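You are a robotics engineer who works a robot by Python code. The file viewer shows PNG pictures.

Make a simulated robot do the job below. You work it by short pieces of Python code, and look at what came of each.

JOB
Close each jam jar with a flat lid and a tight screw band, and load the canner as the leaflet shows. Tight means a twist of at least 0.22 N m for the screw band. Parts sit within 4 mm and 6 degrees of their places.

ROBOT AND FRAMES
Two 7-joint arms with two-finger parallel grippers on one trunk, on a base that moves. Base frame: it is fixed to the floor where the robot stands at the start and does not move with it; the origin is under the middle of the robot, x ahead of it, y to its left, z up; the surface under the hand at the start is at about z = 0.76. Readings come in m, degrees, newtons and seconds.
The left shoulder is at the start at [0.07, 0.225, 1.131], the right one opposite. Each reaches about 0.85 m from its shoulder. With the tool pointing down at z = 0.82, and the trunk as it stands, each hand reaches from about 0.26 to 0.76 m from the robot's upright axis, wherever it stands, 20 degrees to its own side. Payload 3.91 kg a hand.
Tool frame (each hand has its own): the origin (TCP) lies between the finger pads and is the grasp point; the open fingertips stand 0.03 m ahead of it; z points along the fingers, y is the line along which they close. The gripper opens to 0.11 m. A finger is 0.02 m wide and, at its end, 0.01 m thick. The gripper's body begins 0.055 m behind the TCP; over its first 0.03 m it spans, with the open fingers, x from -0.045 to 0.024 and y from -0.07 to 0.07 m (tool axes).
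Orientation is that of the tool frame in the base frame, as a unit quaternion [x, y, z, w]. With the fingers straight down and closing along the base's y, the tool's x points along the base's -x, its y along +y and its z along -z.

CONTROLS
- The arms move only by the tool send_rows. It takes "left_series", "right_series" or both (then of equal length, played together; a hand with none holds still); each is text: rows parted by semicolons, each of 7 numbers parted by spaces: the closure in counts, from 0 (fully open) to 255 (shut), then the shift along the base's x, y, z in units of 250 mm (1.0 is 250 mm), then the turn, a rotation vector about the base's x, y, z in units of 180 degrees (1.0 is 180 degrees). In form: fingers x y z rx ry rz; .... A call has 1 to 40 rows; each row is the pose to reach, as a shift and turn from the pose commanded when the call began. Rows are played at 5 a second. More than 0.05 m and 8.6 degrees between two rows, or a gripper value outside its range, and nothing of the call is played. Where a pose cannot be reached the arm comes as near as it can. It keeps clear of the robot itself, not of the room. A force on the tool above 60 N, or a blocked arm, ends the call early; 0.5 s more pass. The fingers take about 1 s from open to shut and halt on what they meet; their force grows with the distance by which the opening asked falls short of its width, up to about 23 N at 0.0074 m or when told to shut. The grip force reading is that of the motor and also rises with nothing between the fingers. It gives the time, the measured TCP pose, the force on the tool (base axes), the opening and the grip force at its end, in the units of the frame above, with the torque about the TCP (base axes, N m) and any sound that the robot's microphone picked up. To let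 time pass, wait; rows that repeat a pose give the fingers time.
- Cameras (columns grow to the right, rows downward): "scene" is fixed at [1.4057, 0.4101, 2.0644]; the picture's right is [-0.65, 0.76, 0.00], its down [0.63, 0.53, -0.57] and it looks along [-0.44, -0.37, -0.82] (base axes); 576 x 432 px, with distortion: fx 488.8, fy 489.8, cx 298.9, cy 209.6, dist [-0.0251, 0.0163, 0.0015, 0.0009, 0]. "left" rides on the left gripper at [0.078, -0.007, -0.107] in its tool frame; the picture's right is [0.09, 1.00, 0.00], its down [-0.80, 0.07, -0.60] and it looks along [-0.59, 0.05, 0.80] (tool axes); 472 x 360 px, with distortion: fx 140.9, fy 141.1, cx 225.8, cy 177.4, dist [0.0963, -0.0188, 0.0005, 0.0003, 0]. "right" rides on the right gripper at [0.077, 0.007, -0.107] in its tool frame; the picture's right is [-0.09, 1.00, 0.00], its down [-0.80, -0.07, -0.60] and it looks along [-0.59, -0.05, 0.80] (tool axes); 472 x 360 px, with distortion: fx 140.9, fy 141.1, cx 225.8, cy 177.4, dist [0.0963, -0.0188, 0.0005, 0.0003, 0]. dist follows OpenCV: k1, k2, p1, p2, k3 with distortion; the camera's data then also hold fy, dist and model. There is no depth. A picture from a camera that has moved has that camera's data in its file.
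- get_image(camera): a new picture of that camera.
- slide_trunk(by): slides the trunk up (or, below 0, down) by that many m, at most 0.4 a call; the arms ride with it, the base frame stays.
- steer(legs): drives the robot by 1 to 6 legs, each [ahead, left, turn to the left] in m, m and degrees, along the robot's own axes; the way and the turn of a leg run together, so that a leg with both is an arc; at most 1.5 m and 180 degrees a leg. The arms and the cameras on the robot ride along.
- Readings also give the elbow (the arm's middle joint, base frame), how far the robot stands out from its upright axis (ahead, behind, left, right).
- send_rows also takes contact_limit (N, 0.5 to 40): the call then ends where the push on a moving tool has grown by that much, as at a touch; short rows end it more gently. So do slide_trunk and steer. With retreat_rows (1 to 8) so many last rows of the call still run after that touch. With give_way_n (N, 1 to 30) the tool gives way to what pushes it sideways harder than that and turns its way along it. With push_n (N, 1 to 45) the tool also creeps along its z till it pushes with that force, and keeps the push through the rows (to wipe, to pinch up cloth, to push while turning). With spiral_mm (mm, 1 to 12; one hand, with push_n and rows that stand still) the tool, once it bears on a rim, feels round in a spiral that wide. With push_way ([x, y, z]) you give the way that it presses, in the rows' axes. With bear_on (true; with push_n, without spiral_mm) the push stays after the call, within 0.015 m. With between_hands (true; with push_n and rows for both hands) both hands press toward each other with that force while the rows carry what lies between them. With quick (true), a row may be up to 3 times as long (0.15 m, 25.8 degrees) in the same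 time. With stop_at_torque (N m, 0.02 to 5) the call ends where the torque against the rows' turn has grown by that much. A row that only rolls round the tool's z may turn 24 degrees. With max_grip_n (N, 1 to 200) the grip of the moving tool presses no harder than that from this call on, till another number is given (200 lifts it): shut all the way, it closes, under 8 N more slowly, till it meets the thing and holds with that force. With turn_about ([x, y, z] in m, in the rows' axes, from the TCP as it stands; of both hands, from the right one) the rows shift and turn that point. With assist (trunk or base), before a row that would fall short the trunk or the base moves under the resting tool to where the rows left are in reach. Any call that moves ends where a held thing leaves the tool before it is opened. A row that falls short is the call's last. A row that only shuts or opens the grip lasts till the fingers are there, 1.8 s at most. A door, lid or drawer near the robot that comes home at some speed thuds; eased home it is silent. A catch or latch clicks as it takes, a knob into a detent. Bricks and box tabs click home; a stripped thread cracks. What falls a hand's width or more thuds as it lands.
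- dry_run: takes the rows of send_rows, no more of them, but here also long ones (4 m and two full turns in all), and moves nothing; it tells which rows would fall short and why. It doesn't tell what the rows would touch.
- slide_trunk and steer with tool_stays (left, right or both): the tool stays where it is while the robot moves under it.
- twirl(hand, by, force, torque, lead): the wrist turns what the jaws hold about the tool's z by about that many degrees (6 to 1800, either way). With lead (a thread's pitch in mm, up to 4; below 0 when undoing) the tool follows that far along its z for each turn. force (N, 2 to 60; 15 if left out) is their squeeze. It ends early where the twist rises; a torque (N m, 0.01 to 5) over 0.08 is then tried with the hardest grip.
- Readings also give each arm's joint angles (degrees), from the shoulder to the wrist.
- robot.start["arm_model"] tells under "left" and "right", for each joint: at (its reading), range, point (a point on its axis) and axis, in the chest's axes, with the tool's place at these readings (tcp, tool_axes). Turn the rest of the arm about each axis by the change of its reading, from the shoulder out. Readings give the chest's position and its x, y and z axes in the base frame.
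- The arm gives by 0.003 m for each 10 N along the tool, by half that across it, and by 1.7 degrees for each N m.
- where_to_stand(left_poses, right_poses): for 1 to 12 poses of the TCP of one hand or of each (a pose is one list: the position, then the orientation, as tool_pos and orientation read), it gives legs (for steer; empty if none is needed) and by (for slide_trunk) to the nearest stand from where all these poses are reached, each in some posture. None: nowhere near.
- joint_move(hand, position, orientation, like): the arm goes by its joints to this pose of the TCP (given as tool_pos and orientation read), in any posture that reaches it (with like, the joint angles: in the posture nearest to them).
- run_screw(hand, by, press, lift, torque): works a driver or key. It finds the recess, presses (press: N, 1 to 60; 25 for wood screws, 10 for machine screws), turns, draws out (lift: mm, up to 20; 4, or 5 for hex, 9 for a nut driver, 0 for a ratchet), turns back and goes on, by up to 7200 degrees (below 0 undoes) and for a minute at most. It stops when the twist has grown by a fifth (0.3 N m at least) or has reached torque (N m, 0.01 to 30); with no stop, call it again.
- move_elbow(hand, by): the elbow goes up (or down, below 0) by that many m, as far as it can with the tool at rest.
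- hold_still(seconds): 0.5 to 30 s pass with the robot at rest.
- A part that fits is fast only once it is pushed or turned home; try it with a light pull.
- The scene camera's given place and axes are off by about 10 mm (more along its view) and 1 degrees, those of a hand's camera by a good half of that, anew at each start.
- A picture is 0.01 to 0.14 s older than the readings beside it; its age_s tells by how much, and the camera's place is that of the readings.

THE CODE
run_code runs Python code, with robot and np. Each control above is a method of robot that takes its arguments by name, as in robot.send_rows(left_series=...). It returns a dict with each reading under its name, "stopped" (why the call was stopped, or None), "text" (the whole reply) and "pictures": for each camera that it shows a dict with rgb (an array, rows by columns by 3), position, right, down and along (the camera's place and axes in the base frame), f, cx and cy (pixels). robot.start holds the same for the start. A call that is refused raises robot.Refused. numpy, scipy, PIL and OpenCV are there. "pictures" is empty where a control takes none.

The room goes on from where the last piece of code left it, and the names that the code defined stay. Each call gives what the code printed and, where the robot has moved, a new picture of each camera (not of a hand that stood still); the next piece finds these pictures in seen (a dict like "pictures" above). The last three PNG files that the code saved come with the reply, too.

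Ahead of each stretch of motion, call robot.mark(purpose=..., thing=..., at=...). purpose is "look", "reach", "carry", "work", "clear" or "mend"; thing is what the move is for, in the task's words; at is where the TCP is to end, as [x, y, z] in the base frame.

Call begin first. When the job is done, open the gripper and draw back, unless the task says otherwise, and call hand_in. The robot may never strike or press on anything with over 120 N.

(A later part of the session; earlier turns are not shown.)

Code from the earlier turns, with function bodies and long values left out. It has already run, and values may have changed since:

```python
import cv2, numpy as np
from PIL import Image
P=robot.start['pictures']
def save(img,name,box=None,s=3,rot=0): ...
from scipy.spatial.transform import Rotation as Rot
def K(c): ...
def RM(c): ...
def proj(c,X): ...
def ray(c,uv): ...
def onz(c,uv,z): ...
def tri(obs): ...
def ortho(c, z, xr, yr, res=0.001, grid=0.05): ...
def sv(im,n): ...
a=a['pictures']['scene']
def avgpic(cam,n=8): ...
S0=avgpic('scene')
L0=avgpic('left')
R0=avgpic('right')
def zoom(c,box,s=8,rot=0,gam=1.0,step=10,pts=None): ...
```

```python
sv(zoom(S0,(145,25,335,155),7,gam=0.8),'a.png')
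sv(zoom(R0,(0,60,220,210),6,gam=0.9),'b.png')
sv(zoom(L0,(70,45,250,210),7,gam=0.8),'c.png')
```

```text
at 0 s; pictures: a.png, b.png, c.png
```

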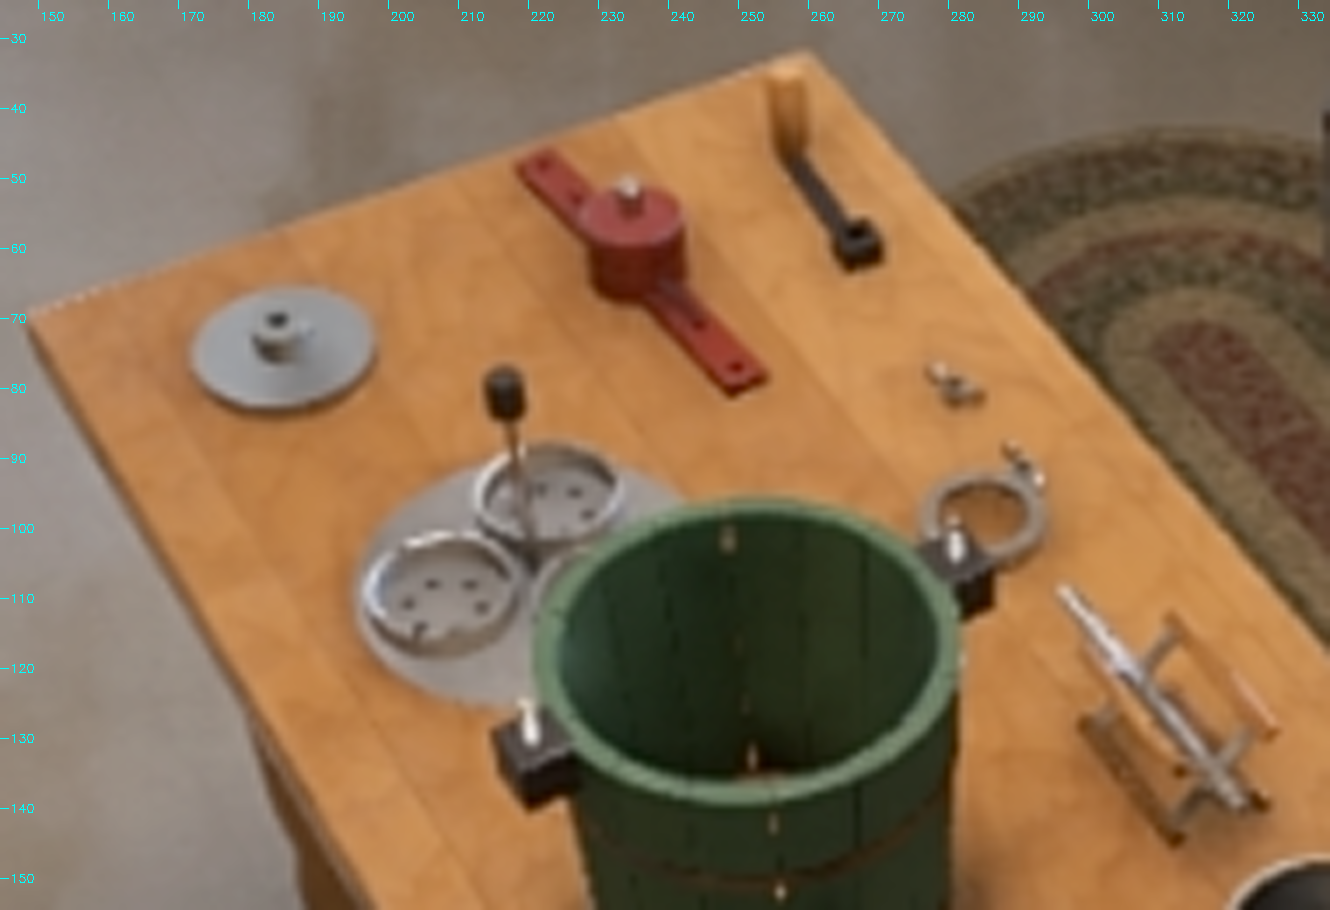

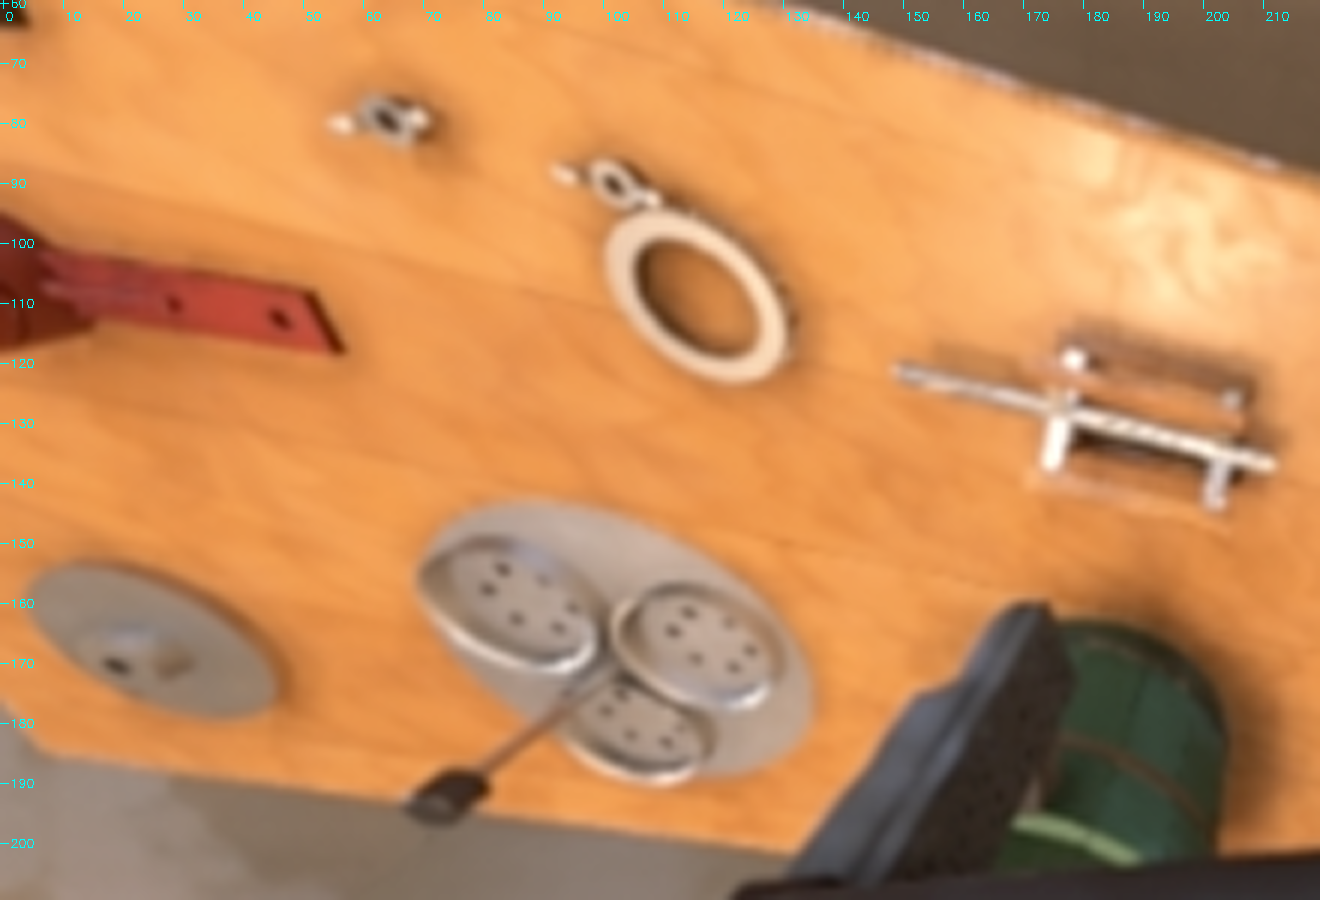

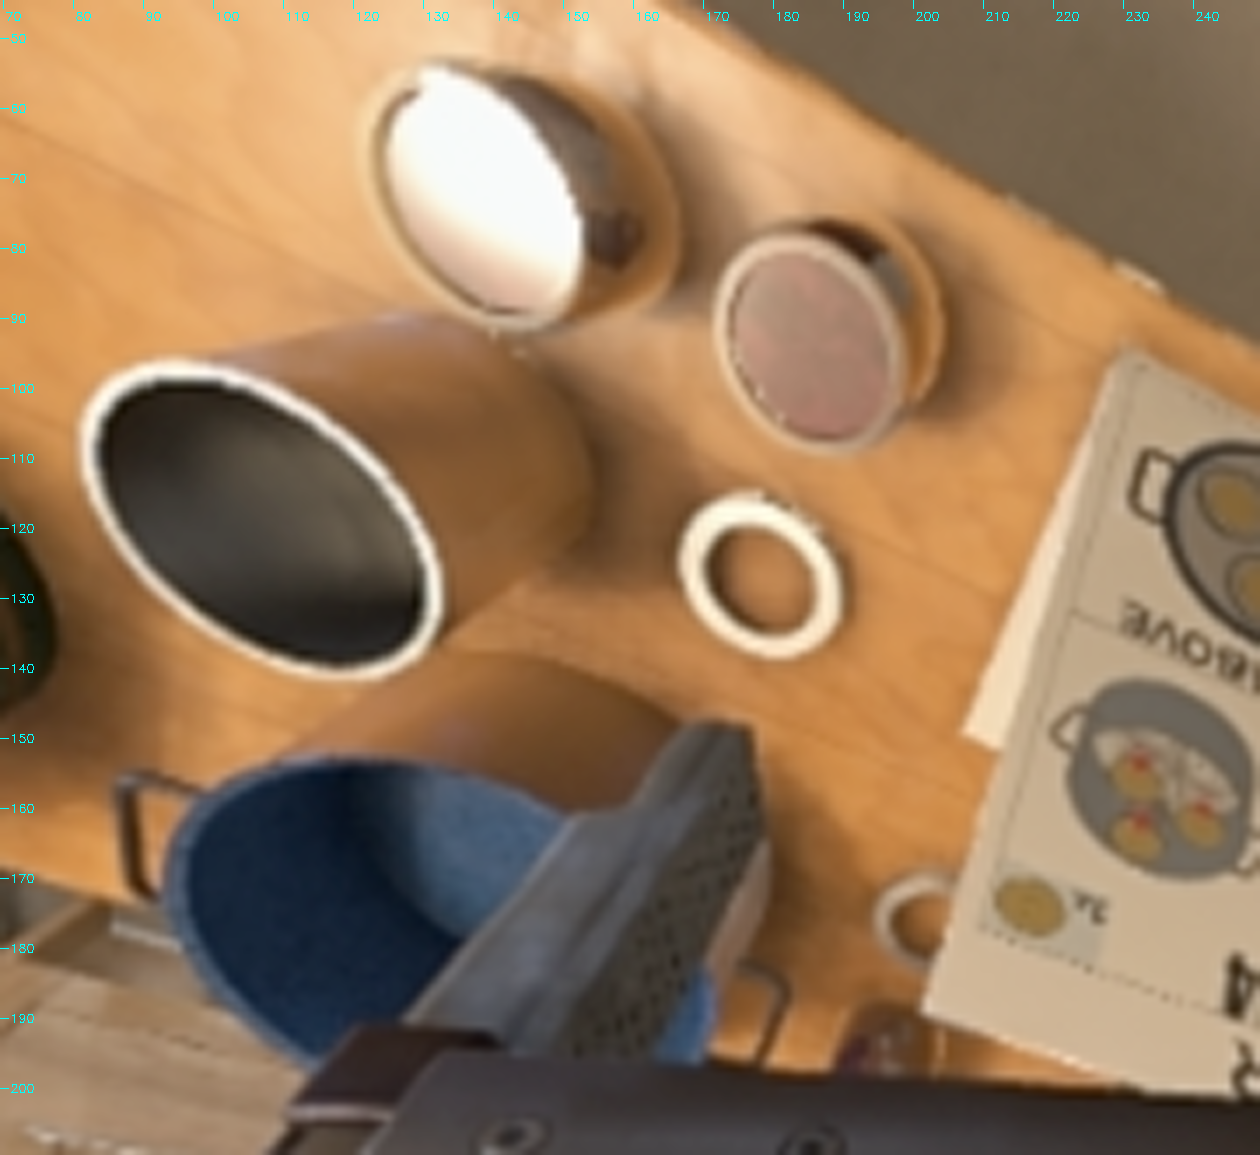

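```python
from scipy.optimize import least_squares
VIEWS={'S0':('scene',S0),'L0':('left',L0),'R0':('right',R0)}
CORR={k:np.zeros(6) for k in('scene','left','right')}
def corr(c,d):
    M=RM(c); U,_,Vt=np.linalg.svd(M); M=U@Vt
    o=dict(c); o['position']=c['position']+d[:3]@M
    M2=Rot.from_rotvec(d[3:]).as_matrix().T@M
    o['right'],o['down'],o['along']=M2; return o
def V(n): return corr(VIEWS[n][1],CORR[VIEWS[n][0]])
def Z(box,s): return lambda *p: np.array([[box[0]+x/s-.5,box[1]+y/s-.5] for x,y in p])
sa=Z((145,25),7); rb=Z((0,60),6); sb=Z((245,135),7); lc=Z((70,45),7); rc=Z((220,110),8); sl=Z((325,295),10)
PTS={
'wn1':[('S0',sa((955,383))),('R0',rb((385,118)))],
'wn2':[('S0',sa((1022,463))),('R0',rb((614,184)))],
'rh1':[('S0',sa((736,367))),('R0',rb((280,318)))],
'rh2':[('S0',sa((700,321))),('R0',rb((175,304)))],
'hub':[('S0',sa((277,320))),('R0',rb((116,665)))],
'knob0':[('S0',sa((503,378))),('R0',rb((436,806)))],
'tc':[('S0',sa((26,315))),('R0',rb((42,752)))],
'd1':[('S0',sa((1065,593))),('R0',rb((895,371)))],
'd2':[('S0',sa((1243,803))),('R0',rb((1274,463)))],
'lt':[('S0',sb((990,340))),('L0',lc((924,1011))),('R0',rc((1228,995)))],
'lb':[('S0',sb((829,740))),('L0',lc((963,735))),('R0',rc((700,548)))],
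'lf':[('L0',lc((1122,345))),('R0',rc((988,177)))],
}
CIR={
'canister':([0.56,-0.16,0.92,0.045],[('S0',sb((526,165),(625,91),(730,175),(630,247),(555,112),(700,116),(700,226),(555,220))),('L0',lc((87,445),(170,368),(300,410),(390,490),(435,590),(345,672),(230,640),(130,550))),('R0',rc((203,580),(260,500),(355,468),(400,640),(310,668),(230,640)))]),
'band1':([0.6,-0.04,0.78,0.035],[('S0',sb((681,518),(758,452),(840,518),(762,583))),('L0',lc((679,560),(745,492),(843,590),(778,659),(815,525),(705,625)))]),
'band3':([0.35,-0.55,0.78,0.035],[('S0',sa((920,520),(980,468),(1048,512),(1020,556))),('R0',rb((605,255),(660,210),(740,240),(789,330),(735,382),(650,345)))]),
'jar1':([0.48,0,0.86,0.03],[('S0',sb((1000,280),(1068,335),(1005,385),(935,335))),('L0',lc((714,320),(790,234),(870,275),(908,365),(835,453),(750,410)))]),
'jar2':([0.46,-0.1,0.86,0.03],[('S0',sb((858,146),(921,192),(858,241),(795,192))),('L0',lc((368,160),(435,62),(530,120),(586,240),(520,331),(420,275)))]),
'pot':([0.75,-0.18,0.88,0.11],[('S0',sb((72,460),(150,310),(325,257),(500,315),(583,465),(510,605),(325,670),(145,605))),('L0',lc((172,880),(230,785),(350,755),(480,770),(550,800),(220,990),(290,1050)))]),
}
EST={}
EXTRA=[]
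def bundle(verbose=True):
    pn=list(PTS);cn=list(CIR)
    x0=[CORR['scene'],CORR['left'],CORR['right']]
    for n in pn: x0.append(EST[n] if n in EST else tri([(V(v),uv[0]) for v,uv in PTS[n]])[0])
    for n in cn: x0.append(EST[n] if n in EST else np.array(CIR[n][0],float))
    x0=np.concatenate(x0)
    nrm={}
    for n in cn:
        for i,(v,uv) in enumerate(CIR[n][1]):
            c=VIEWS[v][1]
            nrm[n,i]=np.c_[cv2.undistortPointsIter(np.asarray(uv,float).reshape(-1,1,2),K(c),np.asarray(c['dist'],float),None,None,(3,100,1e-9)).reshape(-1,2),np.ones(len(uv))]
    def unpack(x):
        C={'scene':x[:6],'left':x[6:12],'right':x[12:18]};E={};i=18
        for n in pn: E[n]=x[i:i+3];i+=3
        for n in cn: E[n]=x[i:i+4];i+=4
        return C,E
    def res(x,det=False):
        C,E=unpack(x);cs={v:corr(c,C[k]) for v,(k,c) in VIEWS.items()};r=[];D={}
        r.append(C['scene']/np.array([.006,.006,.01,.01,.01,.01]))
        for h in('left','right'): r.append(C[h]/np.array([.0035,.0035,.005,.006,.006,.006]))
        for n in pn:
            for v,uv in PTS[n]:
                e=(proj(cs[v],E[n])[0]-uv[0]);r.append(e/0.4);D[n,v]=e
        for n in cn:
            for i,(v,uv) in enumerate(CIR[n][1]):
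                c=cs[v];d=nrm[n,i]@RM(c);t=(E[n][2]-c['position'][2])/d[:,2];X=c['position']+d*t[:,None]
                q=X[:,:2]-E[n][:2];rr=np.linalg.norm(q,axis=1);q=q/rr[:,None]
                Y=np.c_[E[n][:2]+q*E[n][3],X[:,2]]
                p0=proj(c,Y);p1=proj(c,Y+1e-4*np.c_[-q[:,1],q[:,0],0*rr]);tt=p1-p0;tt/=np.linalg.norm(tt,axis=1,keepdims=True)+1e-12
                e=(uv-p0)[:,0]*tt[:,1]-(uv-p0)[:,1]*tt[:,0]
                r.append(e/0.4*min(1,np.sqrt(8/len(e))));D[n,v]=e
        for f in EXTRA: r.append(np.atleast_1d(f(E,C)))
        return D if det else np.concatenate(r)
    s=least_squares(res,x0,loss='soft_l1',f_scale=2.0,x_scale=0.01)
    C,E=unpack(s.x);CORR.update(C);EST.update(E)
    sd=unpack(np.sqrt(np.diag(np.linalg.pinv(s.jac.T@s.jac))))
    D=res(s.x,True)
    for k in C: print(k,np.round(C[k][:3]*1000,1),np.round(np.degrees(C[k][3:]),2),'sd',np.round(sd[0][k][:3]*1000,1),np.round(np.degrees(sd[0][k][3:]),2))
    for n in E:
        if verbose is True or n in verbose: print(n,np.round(E[n],4),'sd',np.round(sd[1][n]*1000,1),{v:round(float(np.sqrt(np.mean(e**2))),2) for (m,v),e in D.items() if m==n})
np.set_printoptions(suppress=True,linewidth=160)
bundle()
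```

```text
scene [0.3 2.9 2.1] [ 0.04  0.02 -0.86] sd [5.1 5.2 8.8] [0.2  0.21 0.27]
left [-1.6  1.5  2.7] [-0.09  0.36 -0.11] sd [2.8 2.8 3.9] [0.26 0.27 0.24]
right [ 0.6 -1.5 -5.3] [ 0.   -0.02  0.57] sd [2.9 2.9 3.9] [0.25 0.25 0.25]
wn1 [ 0.2733 -0.6505  0.759 ] sd [4.7 6.3 7.4] {'S0': 0.02, 'R0': 0.01}
wn2 [ 0.3007 -0.5739  0.7607] sd [4.4 5.5 7.1] {'S0': 0.22, 'R0': 0.13}
rh1 [ 0.3427 -0.7585  0.755 ] sd [4.8 6.9 7.2] {'S0': 0.11, 'R0': 0.06}
rh2 [ 0.3337 -0.7945  0.7595] sd [4.9 7.3 7.3] {'S0': 0.45, 'R0': 0.19}
hub [ 0.5041 -0.9671  0.7751] sd [5.2 8.2 7.1] {'S0': 0.03, 'R0': 0.02}
knob0 [ 0.5372 -0.7224  0.8861] sd [4.5 5.9 5.6] {'S0': 0.41, 'R0': 0.2}
tc [ 0.576  -1.1168  0.7445] sd [5.8 9.6 7.8] {'S0': 0.26, 'R0': 0.14}
d1 [ 0.378  -0.4778  0.7801] sd [4.  4.6 6.3] {'S0': 0.4, 'R0': 0.28}
d2 [ 0.4366 -0.3047  0.7841] sd [3.7 3.7 5.6] {'S0': 0.02, 'R0': 0.01}
lt [0.6227 0.0583 1.0149] sd [3.5 2.9 3.7] {'S0': 0.08, 'L0': 0.08, 'R0': 0.05}
lb [0.6598 0.0456 0.7513] sd [4.  3.5 5. ] {'S0': 0.13, 'L0': 0.39, 'R0': 0.25}
lf [0.4799 0.1084 0.753 ] sd [3.7 3.6 5.5] {'L0': 0.06, 'R0': 0.07}
canister [ 0.5505 -0.1677  0.8833  0.0464] sd [3.5 3.  4.3 0.4] {'S0': 0.07, 'L0': 0.22, 'R0': 0.26}
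band1 [ 0.588  -0.0487  0.76    0.0373] sd [3.8 3.3 5.2 0.5] {'S0': 0.11, 'L0': 0.16}
band3 [ 0.3464 -0.5628  0.762   0.0367] sd [4.2 5.2 6.6 0.6] {'S0': 0.33, 'R0': 0.36}
jar1 [0.4829 0.     0.8386 0.031 ] sd [3.5 3.1 4.9 0.4] {'S0': 0.18, 'L0': 0.25}
jar2 [ 0.4572 -0.099   0.8364  0.031 ] sd [3.5 3.2 5.  0.4] {'S0': 0.39, 'L0': 0.45}
pot [ 0.7502 -0.1739  0.8622  0.1106] sd [4.  3.4 4.5 0.8] {'S0': 0.29, 'L0': 0.34}
at 0 s; pictures: none, as the robot has not moved
```

```python
sv(ortho(V('R0'),0.757,(0.40,0.68),(-0.86,-0.58),0.0003,0.02),'a.png')
print('jar3',onz(V('S0'),sb((436,926)),0.838))
print('band2',onz(V('S0'),sb((633,895)),0.762))
for z in (0.76,0.77,0.78): print('lids',onz(V('S0'),sl((286,260),(525,467),(780,686)),z))
print('lid dia',np.linalg.norm(np.diff(onz(V('S0'),sl((171,255),(402,262)),0.775),axis=0)))
print('bucket',onz(V('S0'),sa((533,650),(960,645),(748,497),(748,805)),0.95))
print('table corners',onz(V('S0'),[(149,69),(260,32),(512,326),(355,427)],0.752))
# leaflet rectified
lf,lt,lb=EST['lf'],EST['lt'],EST['lb']
up=lt-lf; H=np.linalg.norm(up); up/=H
n=(lb-lf); n[2]=0; n/=np.linalg.norm(n); lft=np.array([-n[1],n[0],0]); print(n,np.degrees(np.arctan2(n[1],n[0])),H)
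def leaf(c,res=0.00035):
    a=np.arange(0.45,-0.01,-res);b=np.arange(H+.01,-0.01,-res)
    B,A=np.meshgrid(b,a,indexing='ij')
    X=lf+A.reshape(-1,1)*lft+B.reshape(-1,1)*up
    uv=proj(c,X).astype(np.float32)
    return cv2.remap(c['rgb'],uv[:,0].reshape(A.shape),uv[:,1].reshape(A.shape),cv2.INTER_CUBIC)
sv(leaf(V('L0')),'b.png');sv(leaf(V('R0')),'c.png')
```

```text
jar3 [[0.88471081 0.00317409 0.838     ]]
band2 [[0.78482764 0.03206518 0.762     ]]
lids [[0.89540295 0.18531494 0.76      ]
 [0.89997153 0.27109154 0.76      ]
 [0.90421005 0.35793876 0.76      ]]
lids [[0.89933076 0.18704994 0.77      ]
 [0.90386423 0.27216723 0.77      ]
 [0.90807017 0.35834691 0.77      ]]
lids [[0.90325858 0.18878495 0.78      ]
 [0.90775692 0.27324292 0.78      ]
 [0.91193029 0.35875505 0.78      ]]
lid dia 0.06416228933204177
bucket [[ 0.70352246 -0.51611256  0.95      ]
 [ 0.57221699 -0.37152026  0.95      ]
 [ 0.56508874 -0.51363789  0.95      ]
 [ 0.70785093 -0.375022    0.95      ]]
table corners [[ 0.57784046 -1.1061097   0.752     ]
 [ 0.09546442 -0.93603001  0.752     ]
 [ 0.61018491  0.53304529  0.752     ]
 [ 1.11311359  0.35800027  0.752     ]]
[ 0.94414072 -0.32954257  0.        ] -19.241013535760146 0.30245393656796904
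at 0 s; pictures: a.png, b.png, c.png
```

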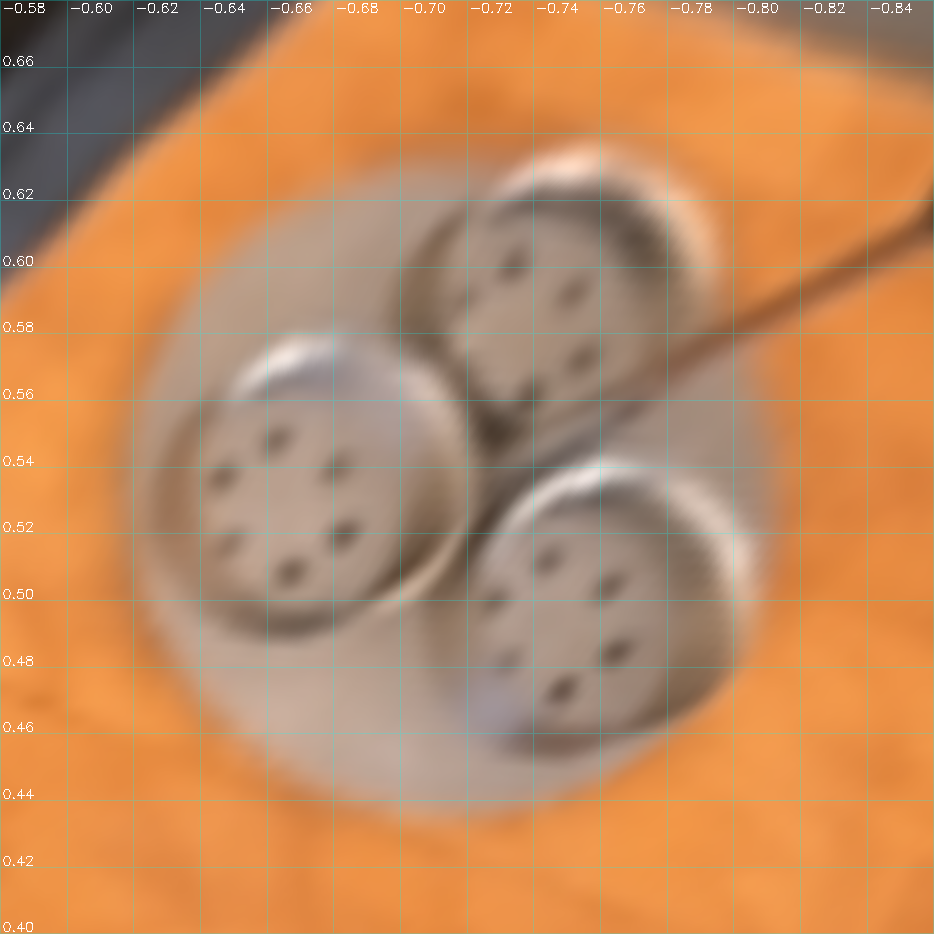

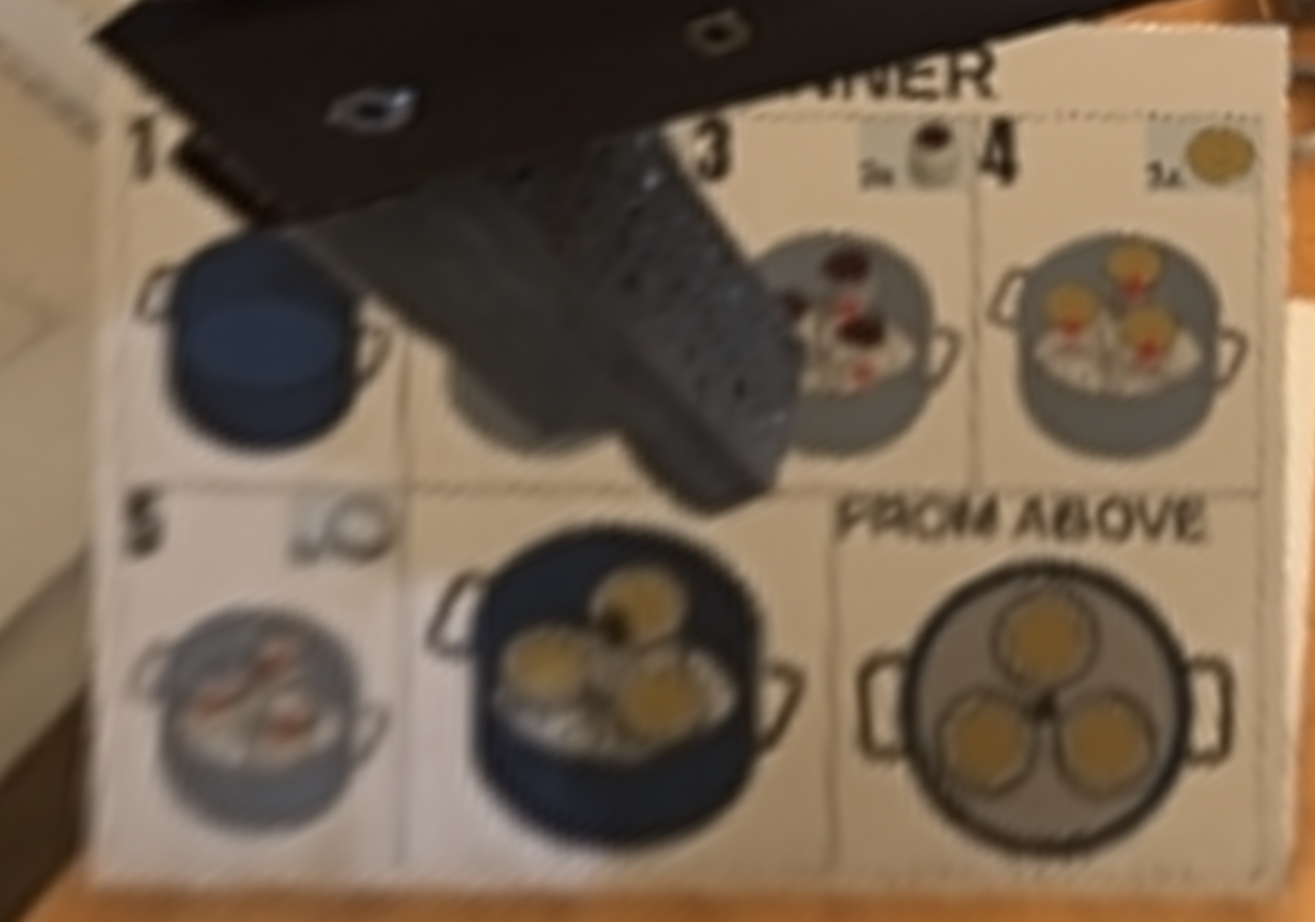

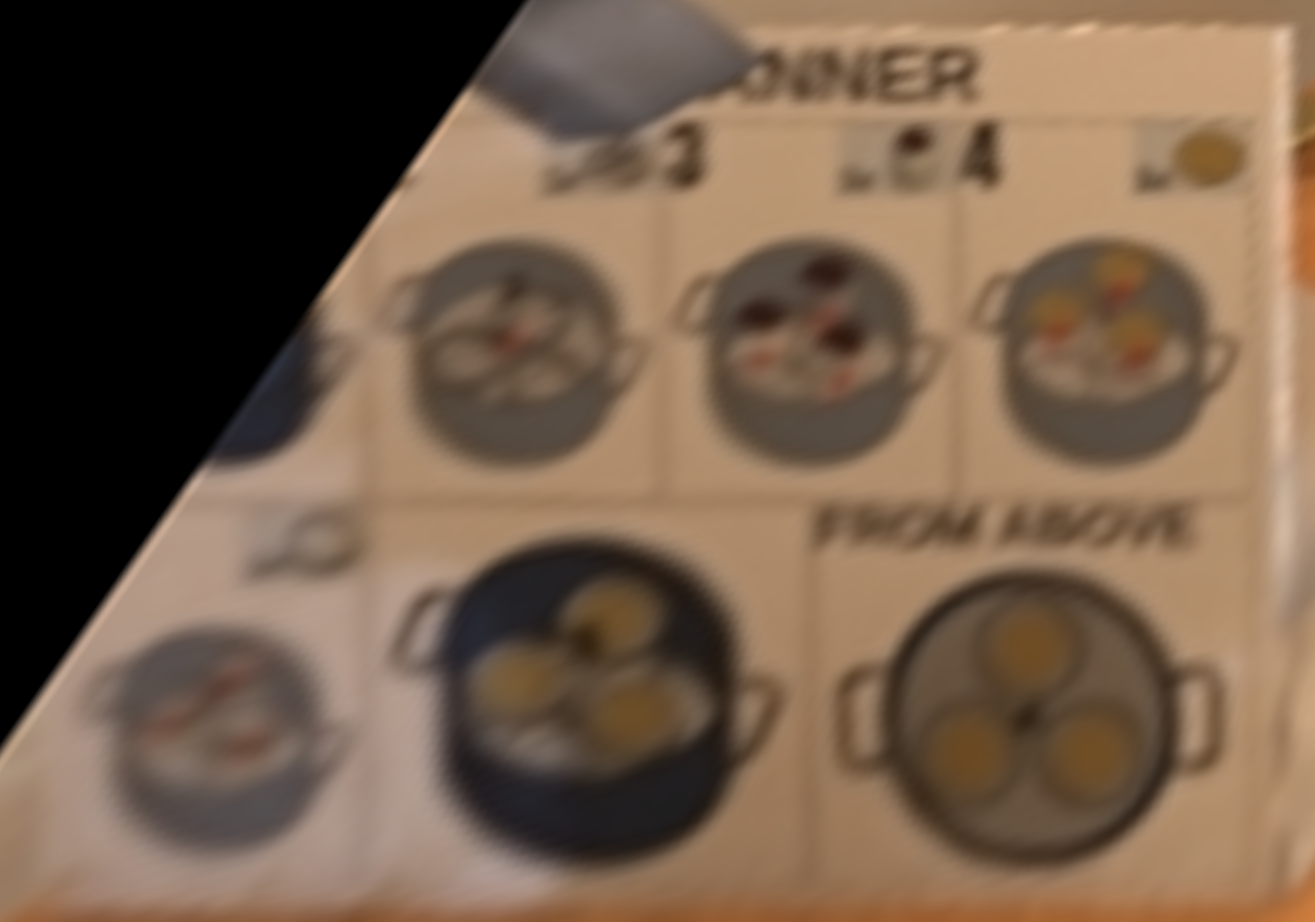

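```python
AM=robot.start['arm_model']
def fk(h,q):
    m=AM[h];R=np.eye(3);t=np.zeros(3);pts=[]
    for i in range(7):
        p=np.array(m['point'][i]);a=np.array(m['axis'][i]);a=a/np.linalg.norm(a)
        pts.append(R@p+t)
        Ri=Rot.from_rotvec(a*np.radians(q[i]-m['at'][i])).as_matrix()
        t=t+R@(p-Ri@p);R=R@Ri
    return R@np.array(m['tcp'])+t,R@np.array(m['tool_axes']).T,np.array(pts)
def Rdown(yaw): return Rot.from_euler('z',yaw,degrees=True)*Rot.from_quat([0,1,0,0])
for h in AM:
    p=np.array(AM[h]['point']);print(np.linalg.norm(p[3]-p[1]),np.linalg.norm(p[5]-p[3]),np.linalg.norm(AM[h]['tcp']-p[5]))
def circ(c,r,n=90):
    a=np.linspace(0,2*np.pi,n,endpoint=False);return np.c_[c[0]+r*np.cos(a),c[1]+r*np.sin(a),np.full(n,c[2])]
sv(zoom(V('S0'),(320,0,576,280),4,gam=0.55,step=20,pts=[circ((0,0,.27),.27),circ((0,0,.75),.1),circ((0,0,1.0),.15),np.c_[np.zeros(25),np.zeros(25),np.arange(25)*.05]]),'a.png')
sv(zoom(V('R0'),(130,0,400,130),4,gam=0.55,step=20,pts=[circ((0,0,.27),.27),circ((0,0,.75),.1),circ((0,0,.75),.15)]),'b.png')
TH=-19.3
q=lambda y:list(Rdown(y).as_quat())
print(robot.where_to_stand(left_poses=[[0.91,0.359,0.80]+q(TH),[0.885,0.003,0.84]+q(TH),[0.80,-0.19,0.87]+q(TH),[0.483,0,0.84]+q(TH-60)],right_poses=[[0.535,-0.72,0.88]+q(TH),[0.535,-0.72,1.12]+q(TH),[0.75,-0.174,0.88]+q(TH),[0.457,-0.1,0.84]+q(TH+60),[0.346,-0.563,0.785]+q(TH)])['text'])
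print('handles',tri([(V('S0'),sb((555,672))[0]),(V('L0'),lc((785,990))[0])]),tri([(V('S0'),sb((238,247))[0]),(V('L0'),lc((122,780))[0])]),tri([(V('S0'),sb((120,297))[0]),(V('L0'),lc((135,885))[0])]))
```

```text
0.30061222530030274 0.3032583387147005 0.19000328944520933
0.30066398188010485 0.30886038917284286 0.1900036052289535
legs: [[0.45, 0.0, 0.0], [0.0, 0.0, -15.0]]
by: 0.2
handles (array([ 0.763762  , -0.03440998,  0.84714672]), [array([-0.1, -0.1]), array([ 0.1, -0. ])]) (array([ 0.67586249, -0.29504094,  0.84009035]), [array([-0.1, -0.3]), array([0.5, 0. ])]) (array([ 0.7324459, -0.3165199,  0.8381056]), [array([-0.1, -0.2]), array([ 0.3, -0. ])])
at 0 s; pictures: scene, a.png, b.png
```

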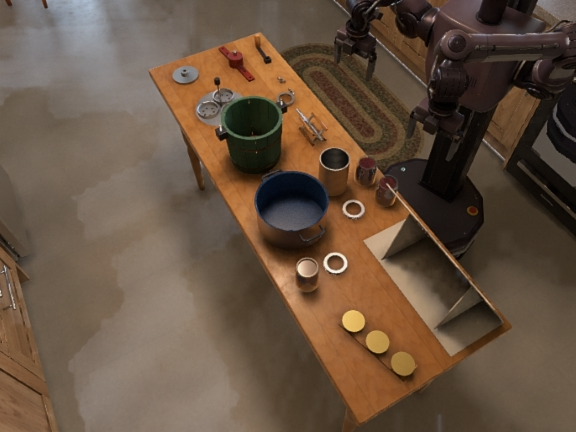

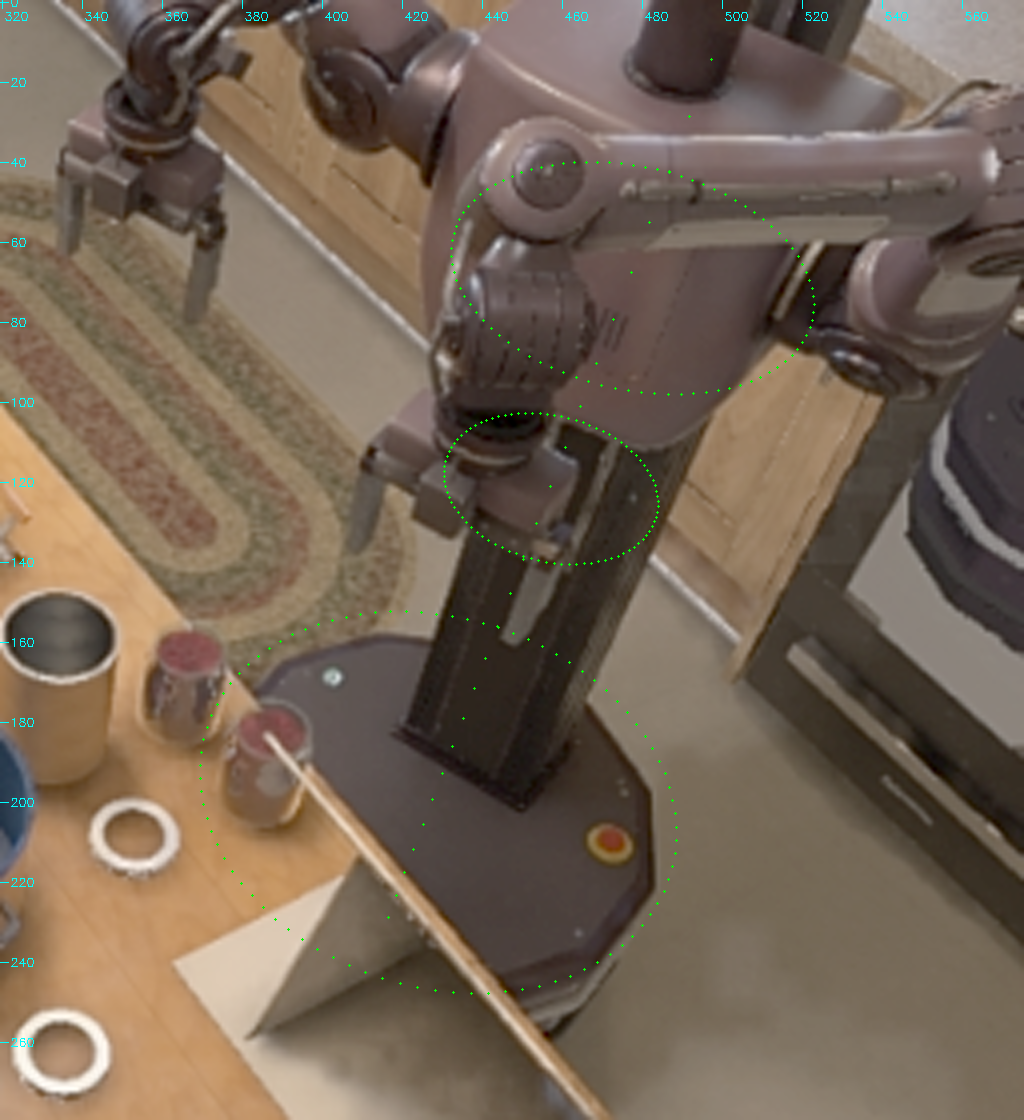

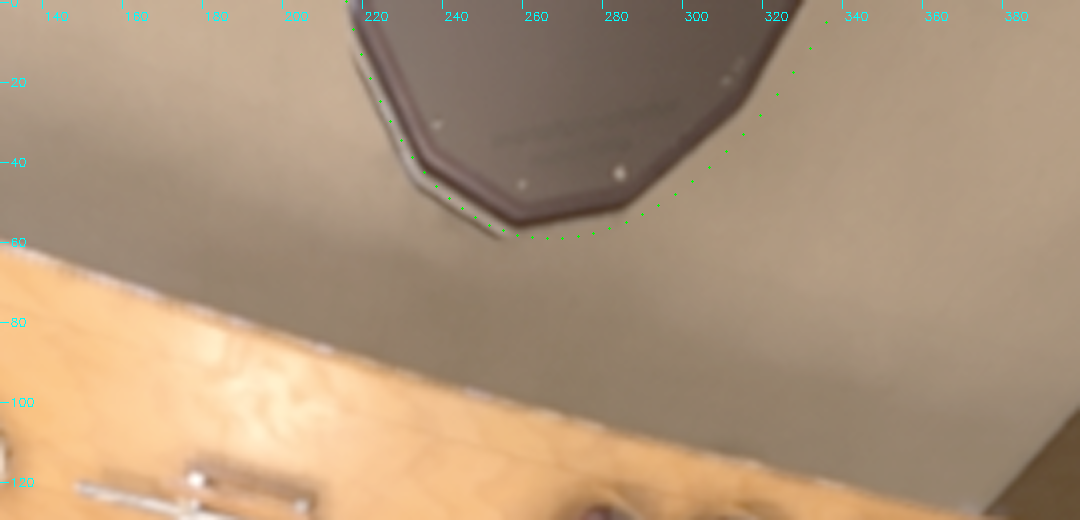

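```python
nT=np.array([np.cos(np.radians(TH)),np.sin(np.radians(TH)),0]);lT=np.array([-nT[1],nT[0],0])
def T2B(u,v,z): return u*nT+v*lT+np.array([0,0,z])
def B2T(p): p=np.asarray(p)[:3]; return np.array([p@nT,p@lT,p[2]])
def rodr(a,t):
    Kx=np.array([[0,-a[2],a[1]],[a[2],0,-a[0]],[-a[1],a[0],0]]);return np.eye(3)+np.sin(t)*Kx+(1-np.cos(t))*Kx@Kx
AMn={h:dict(p=np.array(m['point']),a=np.array(m['axis'])/np.linalg.norm(m['axis'],axis=1,keepdims=True),at=np.array(m['at']),tcp=np.array(m['tcp']),R=np.array(m['tool_axes']).T,rg=np.array(m['range'])) for h,m in AM.items()}
def fkj(h,q):
    m=AMn[h];R=np.eye(3);t=np.zeros(3);P=[];A=[]
    for i in range(7):
        p=m['p'][i];a=m['a'][i];P.append(R@p+t);A.append(R@a)
        Ri=rodr(a,np.radians(q[i]-m['at'][i]));t=t+R@(p-Ri@p);R=R@Ri
    x=R@m['tcp']+t;P=np.array(P);A=np.array(A)
    return x,R@m['R'],P,np.r_[np.cross(A,x-P).T,A.T]
def ik(h,p,R,q0,it=60):
    rg=AMn[h]['rg'];q=np.array(q0,float);mid=rg.mean(1);hw=(rg[:,1]-rg[:,0])/2
    for k in range(it):
        x,Rx,P,J=fkj(h,q);e=np.r_[p-x,0.3*Rot.from_matrix(R@Rx.T).as_rotvec()];J=J*np.array([1,1,1,.3,.3,.3])[:,None]
        fr=np.ones(7)
        for _ in range(3):
            Jf=J*fr;Ji=Jf.T@np.linalg.inv(Jf@Jf.T+1e-5*np.eye(6));s=(q-mid)/hw
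            dq=np.degrees(Ji@e)+(np.eye(7)-Ji@Jf)@(-s**7*fr)*(8 if k<it-12 else 0)
            bad=((q<=rg[:,0]+1e-6)&(dq<0))|((q>=rg[:,1]-1e-6)&(dq>0))
            if not bad.any():break
            fr[bad]=0
        dq*=min(1,15/(np.abs(dq).max()+1e-9));q=np.clip(q+dq,rg[:,0],rg[:,1])
    x,Rx,P,J=fkj(h,q)
    return q,np.linalg.norm(np.r_[p-x,0.3*Rot.from_matrix(R@Rx.T).as_rotvec()]),P
KEY=[('right','rack',.74,-.5,.885,0),('right','rackup',.72,-.48,1.11,0),('right','overpot',.766,.084,1.10,4),('right','inpot',.766,.084,.89,4),('right','jar2',.464,.058,.84,60),('right','seatR',.74,.039,.845,60),('right','band3',.513,-.417,.785,60),
('left','jar1',.456,.16,.84,-60),('left','jar1up',.456,.16,.99,-60),('left','seatL',.74,.129,.845,-60),('left','jar3',.834,.296,.84,0),('left','seatF',.818,.084,.845,0),('left','seatFup',.818,.084,1.0,0),('left','lid1',.788,.476,.79,-30),('left','lid3',.74,.64,.79,-60),('left','band2',.73,.29,.785,0),('left','band1',.571,.149,.785,-30)]
for st in [(0.22,0.07,1.131),(0.26,0.07,1.131),(0.26,0.07,1.2),(0.30,0.07,1.25)]:
    print(st)
    for h,n,u,v,z,y in KEY:
        qq,e,Pp=ik(h,np.array([u,v,z])-st-np.array([.004,0,0]),Rdown(y).as_matrix(),AMn[h]['at'])
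        print(' ',n,np.round(qq),round(e*1000,1),'elb',np.round(Pp[3]+st,2),'w',np.round(Pp[4]+st,2))
```

```text
(0.22, 0.07, 1.131)
  rack [-55. 136.   8.  61. -49.  47. 106.] 0.0 elb [ 0.47 -0.36  1.24] w [ 0.72 -0.45  1.13]
  rackup [-37. 147.   3.  51. -84.  62.  77.] 8.2 elb [ 0.45 -0.32  1.32] w [ 0.72 -0.41  1.33]
  overpot [-61. 147.  89.  97. -84.  24. 155.] 134.2 elb [ 0.52 -0.3   1.26] w [ 0.64 -0.05  1.32]
  inpot [-66. 147.  66. 105. -59.  15. 160.] 130.0 elb [ 0.53 -0.3   1.23] w [ 0.66 -0.06  1.17]
  jar2 [-66. 147.  66. 144. -59.   3. 138.] 79.3 elb [ 0.53 -0.3   1.23] w [ 0.48 -0.04  1.13]
  seatR [-66. 147.  59. 107. -56.  13. 104.] 100.7 elb [ 0.53 -0.3   1.23] w [ 0.66 -0.07  1.13]
  band3 [ 12. 110. -46. 115. -52.   5.  46.] 0.0 elb [ 0.28 -0.44  1.22] w [ 0.51 -0.41  1.05]
  jar1 [ 105.   26. -110.  144.  -72.   -3.  145.] 0.0 elb [0.56 0.41 1.2 ] w [0.45 0.16 1.1 ]
  jar1up [118.  32. -80. 144. -84.  35. 146.] 11.6 elb [0.52 0.44 1.26] w [0.42 0.17 1.24]
  seatL [ 105.   14. -117.   83.  -68.   18.   99.] 0.0 elb [0.57 0.35 1.2 ] w [0.71 0.12 1.11]
  jar3 [  99.   23. -118.   58.  -74.   20.  126.] 0.0 elb [0.57 0.4  1.17] w [0.82 0.28 1.1 ]
  seatF [  97.   -5. -115.   45.  -76.   23.  141.] 0.0 elb [0.58 0.25 1.16] w [0.79 0.07 1.1 ]
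  seatFup [ 119.  -10. -131.   48.  -77.   51.  143.] 0.0 elb [0.55 0.23 1.26] w [0.77 0.05 1.24]
  lid1 [  93.   46. -115.   60.  -72.   13.   76.] 0.0 elb [0.51 0.5  1.14] w [0.78 0.46 1.05]
  lid3 [  90.   54. -115.   41.  -73.   18.   20.] 0.0 elb [0.48 0.53 1.12] w [0.74 0.62 1.05]
  band2 [  93.   40. -111.   89.  -72.    3.  139.] 0.0 elb [0.53 0.48 1.14] w [0.72 0.29 1.05]
  band1 [  95.   27. -113.  119.  -70.   -5.  149.] 0.0 elb [0.56 0.42 1.15] w [0.57 0.15 1.05]
(0.26, 0.07, 1.131)
  rack [-45. 129.   7.  71. -54.  39. 103.] 0.0 elb [ 0.47 -0.39  1.25] w [ 0.73 -0.45  1.13]
  rackup [-26. 147.  -5.  65. -76.  63.  85.] 0.0 elb [ 0.45 -0.32  1.35] w [ 0.72 -0.41  1.33]
  overpot [-59. 147.  89. 102. -84.  28. 160.] 119.0 elb [ 0.55 -0.3   1.27] w [ 0.66 -0.04  1.33]
  inpot [-66. 147.  67. 109. -61.  14. 164.] 115.2 elb [ 0.57 -0.3   1.23] w [ 0.68 -0.05  1.17]
  jar2 [-66. 147.  66. 144. -57.   6. 138.] 90.6 elb [ 0.57 -0.3   1.23] w [ 0.51 -0.04  1.12]
  seatR [-66. 147.  60. 111. -58.  12. 108.] 86.6 elb [ 0.57 -0.3   1.23] w [ 0.68 -0.06  1.13]
  band3 [ 23. 115. -61. 120. -49.   4.  44.] 0.0 elb [ 0.29 -0.43  1.24] w [ 0.51 -0.41  1.05]
  jar1 [  90.   21. -100.  144.  -84.   -6.  152.] 19.5 elb [0.61 0.39 1.13] w [0.47 0.14 1.1 ]
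  jar1up [118.  25. -76. 144. -84.  39. 153.] 35.8 elb [0.57 0.41 1.27] w [0.44 0.15 1.25]
  seatL [ 107.   17. -117.   94.  -68.   15.  106.] 0.0 elb [0.61 0.37 1.21] w [0.72 0.12 1.11]
  jar3 [ 101.   31. -116.   74.  -73.   15.  133.] 0.0 elb [0.59 0.44 1.18] w [0.82 0.28 1.1 ]
  seatF [  99.    3. -111.   63.  -75.   17.  151.] 0.0 elb [0.62 0.29 1.17] w [0.79 0.07 1.11]
  seatFup [ 122.   -1. -121.   65.  -76.   42.  152.] 0.0 elb [0.59 0.28 1.28] w [0.77 0.06 1.25]
  lid1 [  95.   55. -114.   74.  -72.    8.   80.] 0.0 elb [0.52 0.53 1.14] w [0.78 0.47 1.05]
  lid3 [  92.   65. -112.   57.  -73.   12.   24.] 0.0 elb [0.47 0.56 1.13] w [0.74 0.63 1.05]
  band2 [  94.   45. -111.  100.  -72.   -0.  144.] 0.0 elb [0.55 0.5  1.14] w [0.73 0.29 1.05]
  band1 [  94.   27. -113.  126.  -71.   -8.  156.] 0.0 elb [0.6  0.42 1.15] w [0.58 0.15 1.05]
(0.26, 0.07, 1.2)
  rack [-56. 129.   7.  70. -42.  37. 109.] 0.0 elb [ 0.49 -0.39  1.29] w [ 0.72 -0.46  1.14]
  rackup [-25. 139.  -2.  74. -68.  51.  95.] 0.0 elb [ 0.44 -0.35  1.4 ] w [ 0.71 -0.42  1.35]
  overpot [-66. 147.  89. 104. -84.  21. 160.] 110.4 elb [ 0.57 -0.3   1.31] w [ 0.67 -0.04  1.35]
  inpot [-66. 147.  58. 111. -51.  10. 164.] 132.8 elb [ 0.57 -0.3   1.3 ] w [ 0.68 -0.06  1.19]
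  jar2 [-66. 147.  50. 144. -46.  -6. 130.] 112.8 elb [ 0.57 -0.3   1.3 ] w [ 0.52 -0.07  1.14]
  seatR [-66. 147.  50. 113. -47.   7. 107.] 111.4 elb [ 0.57 -0.3   1.3 ] w [ 0.67 -0.08  1.15]
  band3 [ 12. 105. -59. 113. -41.  -2.  42.] 0.0 elb [ 0.32 -0.45  1.26] w [ 0.51 -0.42  1.05]
  jar1 [  91.   19. -119.  141.  -70.  -21.  148.] 0.0 elb [0.62 0.38 1.2 ] w [0.48 0.15 1.1 ]
  jar1up [105.  21. -87. 144. -84.  19. 154.] 39.9 elb [0.6  0.39 1.28] w [0.47 0.14 1.25]
  seatL [  95.   17. -115.   89.  -67.    6.  102.] 0.0 elb [0.62 0.37 1.22] w [0.73 0.13 1.11]
  jar3 [  90.   31. -111.   68.  -71.    8.  129.] 0.0 elb [0.59 0.43 1.19] w [0.82 0.29 1.1 ]
  seatF [  88.    2. -107.   56.  -74.    7.  146.] 0.0 elb [0.63 0.29 1.18] w [0.81 0.08 1.11]
  seatFup [ 112.    2. -116.   66.  -76.   30.  153.] 0.0 elb [0.61 0.29 1.3 ] w [0.78 0.07 1.25]
  lid1 [  83.   52. -108.   67.  -66.    5.   77.] 0.0 elb [0.52 0.52 1.17] w [0.78 0.47 1.05]
  lid3 [  79.   61. -108.   50.  -66.   13.   23.] 0.0 elb [0.49 0.55 1.16] w [0.74 0.62 1.05]
  band2 [  80.   44. -105.   92.  -68.   -8.  138.] 0.0 elb [0.55 0.49 1.16] w [0.73 0.3  1.05]
  band1 [  79.   28. -111.  117.  -70.  -20.  147.] 0.0 elb [0.59 0.42 1.14] w [0.59 0.15 1.05]
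(0.3, 0.07, 1.25)
  rack [-56. 124.   4.  76. -37.  30. 110.] 0.0 elb [ 0.52 -0.4   1.33] w [ 0.72 -0.47  1.14]
  rackup [-16. 131.  -7.  87. -65.  41. 100.] 0.0 elb [ 0.44 -0.38  1.44] w [ 0.71 -0.43  1.36]
  overpot [-66. 147.  87. 110. -84.  21. 165.] 100.9 elb [ 0.61 -0.3   1.36] w [ 0.69 -0.03  1.38]
  inpot [-66. 147.  53. 118. -47.   5. 172.] 142.1 elb [ 0.61 -0.3   1.35] w [ 0.69 -0.07  1.21]
  jar2 [-66. 147.  37. 144. -35. -11. 122.] 146.9 elb [ 0.61 -0.31  1.34] w [ 0.56 -0.09  1.16]
  seatR [-66. 147.  43. 118. -40.   3. 108.] 124.7 elb [ 0.61 -0.31  1.34] w [ 0.69 -0.09  1.17]
  band3 [ 11. 102. -69. 110. -31.  -6.  38.] 0.0 elb [ 0.36 -0.45  1.29] w [ 0.51 -0.42  1.05]
  jar1 [  76.   16. -123.  136.  -73.  -35.  149.] 0.0 elb [0.65 0.36 1.17] w [0.49 0.14 1.09]
  jar1up [ 95.  10. -96. 144. -84.   3. 164.] 49.9 elb [0.66 0.33 1.27] w [0.48 0.11 1.24]
  seatL [  87.   19. -113.   93.  -66.   -4.  103.] 0.0 elb [0.65 0.38 1.23] w [0.74 0.13 1.11]
  jar3 [  82.   36. -106.   76.  -68.   -1.  131.] 0.0 elb [0.62 0.46 1.21] w [0.83 0.3  1.11]
  seatF [  79.    7. -102.   64.  -74.   -4.  148.] 0.0 elb [0.66 0.31 1.19] w [0.82 0.09 1.11]
  seatFup [ 105.    8. -110.   78.  -75.   19.  160.] 0.0 elb [0.66 0.32 1.32] w [0.79 0.08 1.26]
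  lid1 [  74.   56. -105.   73.  -61.   -0.   78.] 0.0 elb [0.54 0.53 1.19] w [0.78 0.48 1.06]
  lid3 [  70.   65. -104.   56.  -58.   10.   25.] 0.0 elb [0.5  0.56 1.2 ] w [0.74 0.63 1.05]
  band2 [  69.   46. -101.   95.  -65.  -16.  136.] 0.0 elb [0.57 0.5  1.17] w [0.74 0.3  1.05]
  band1 [  66.   29. -109.  114.  -70.  -32.  144.] 0.0 elb [0.61 0.42 1.13] w [0.61 0.15 1.04]
at 0 s; pictures: none, as the robot has not moved
```

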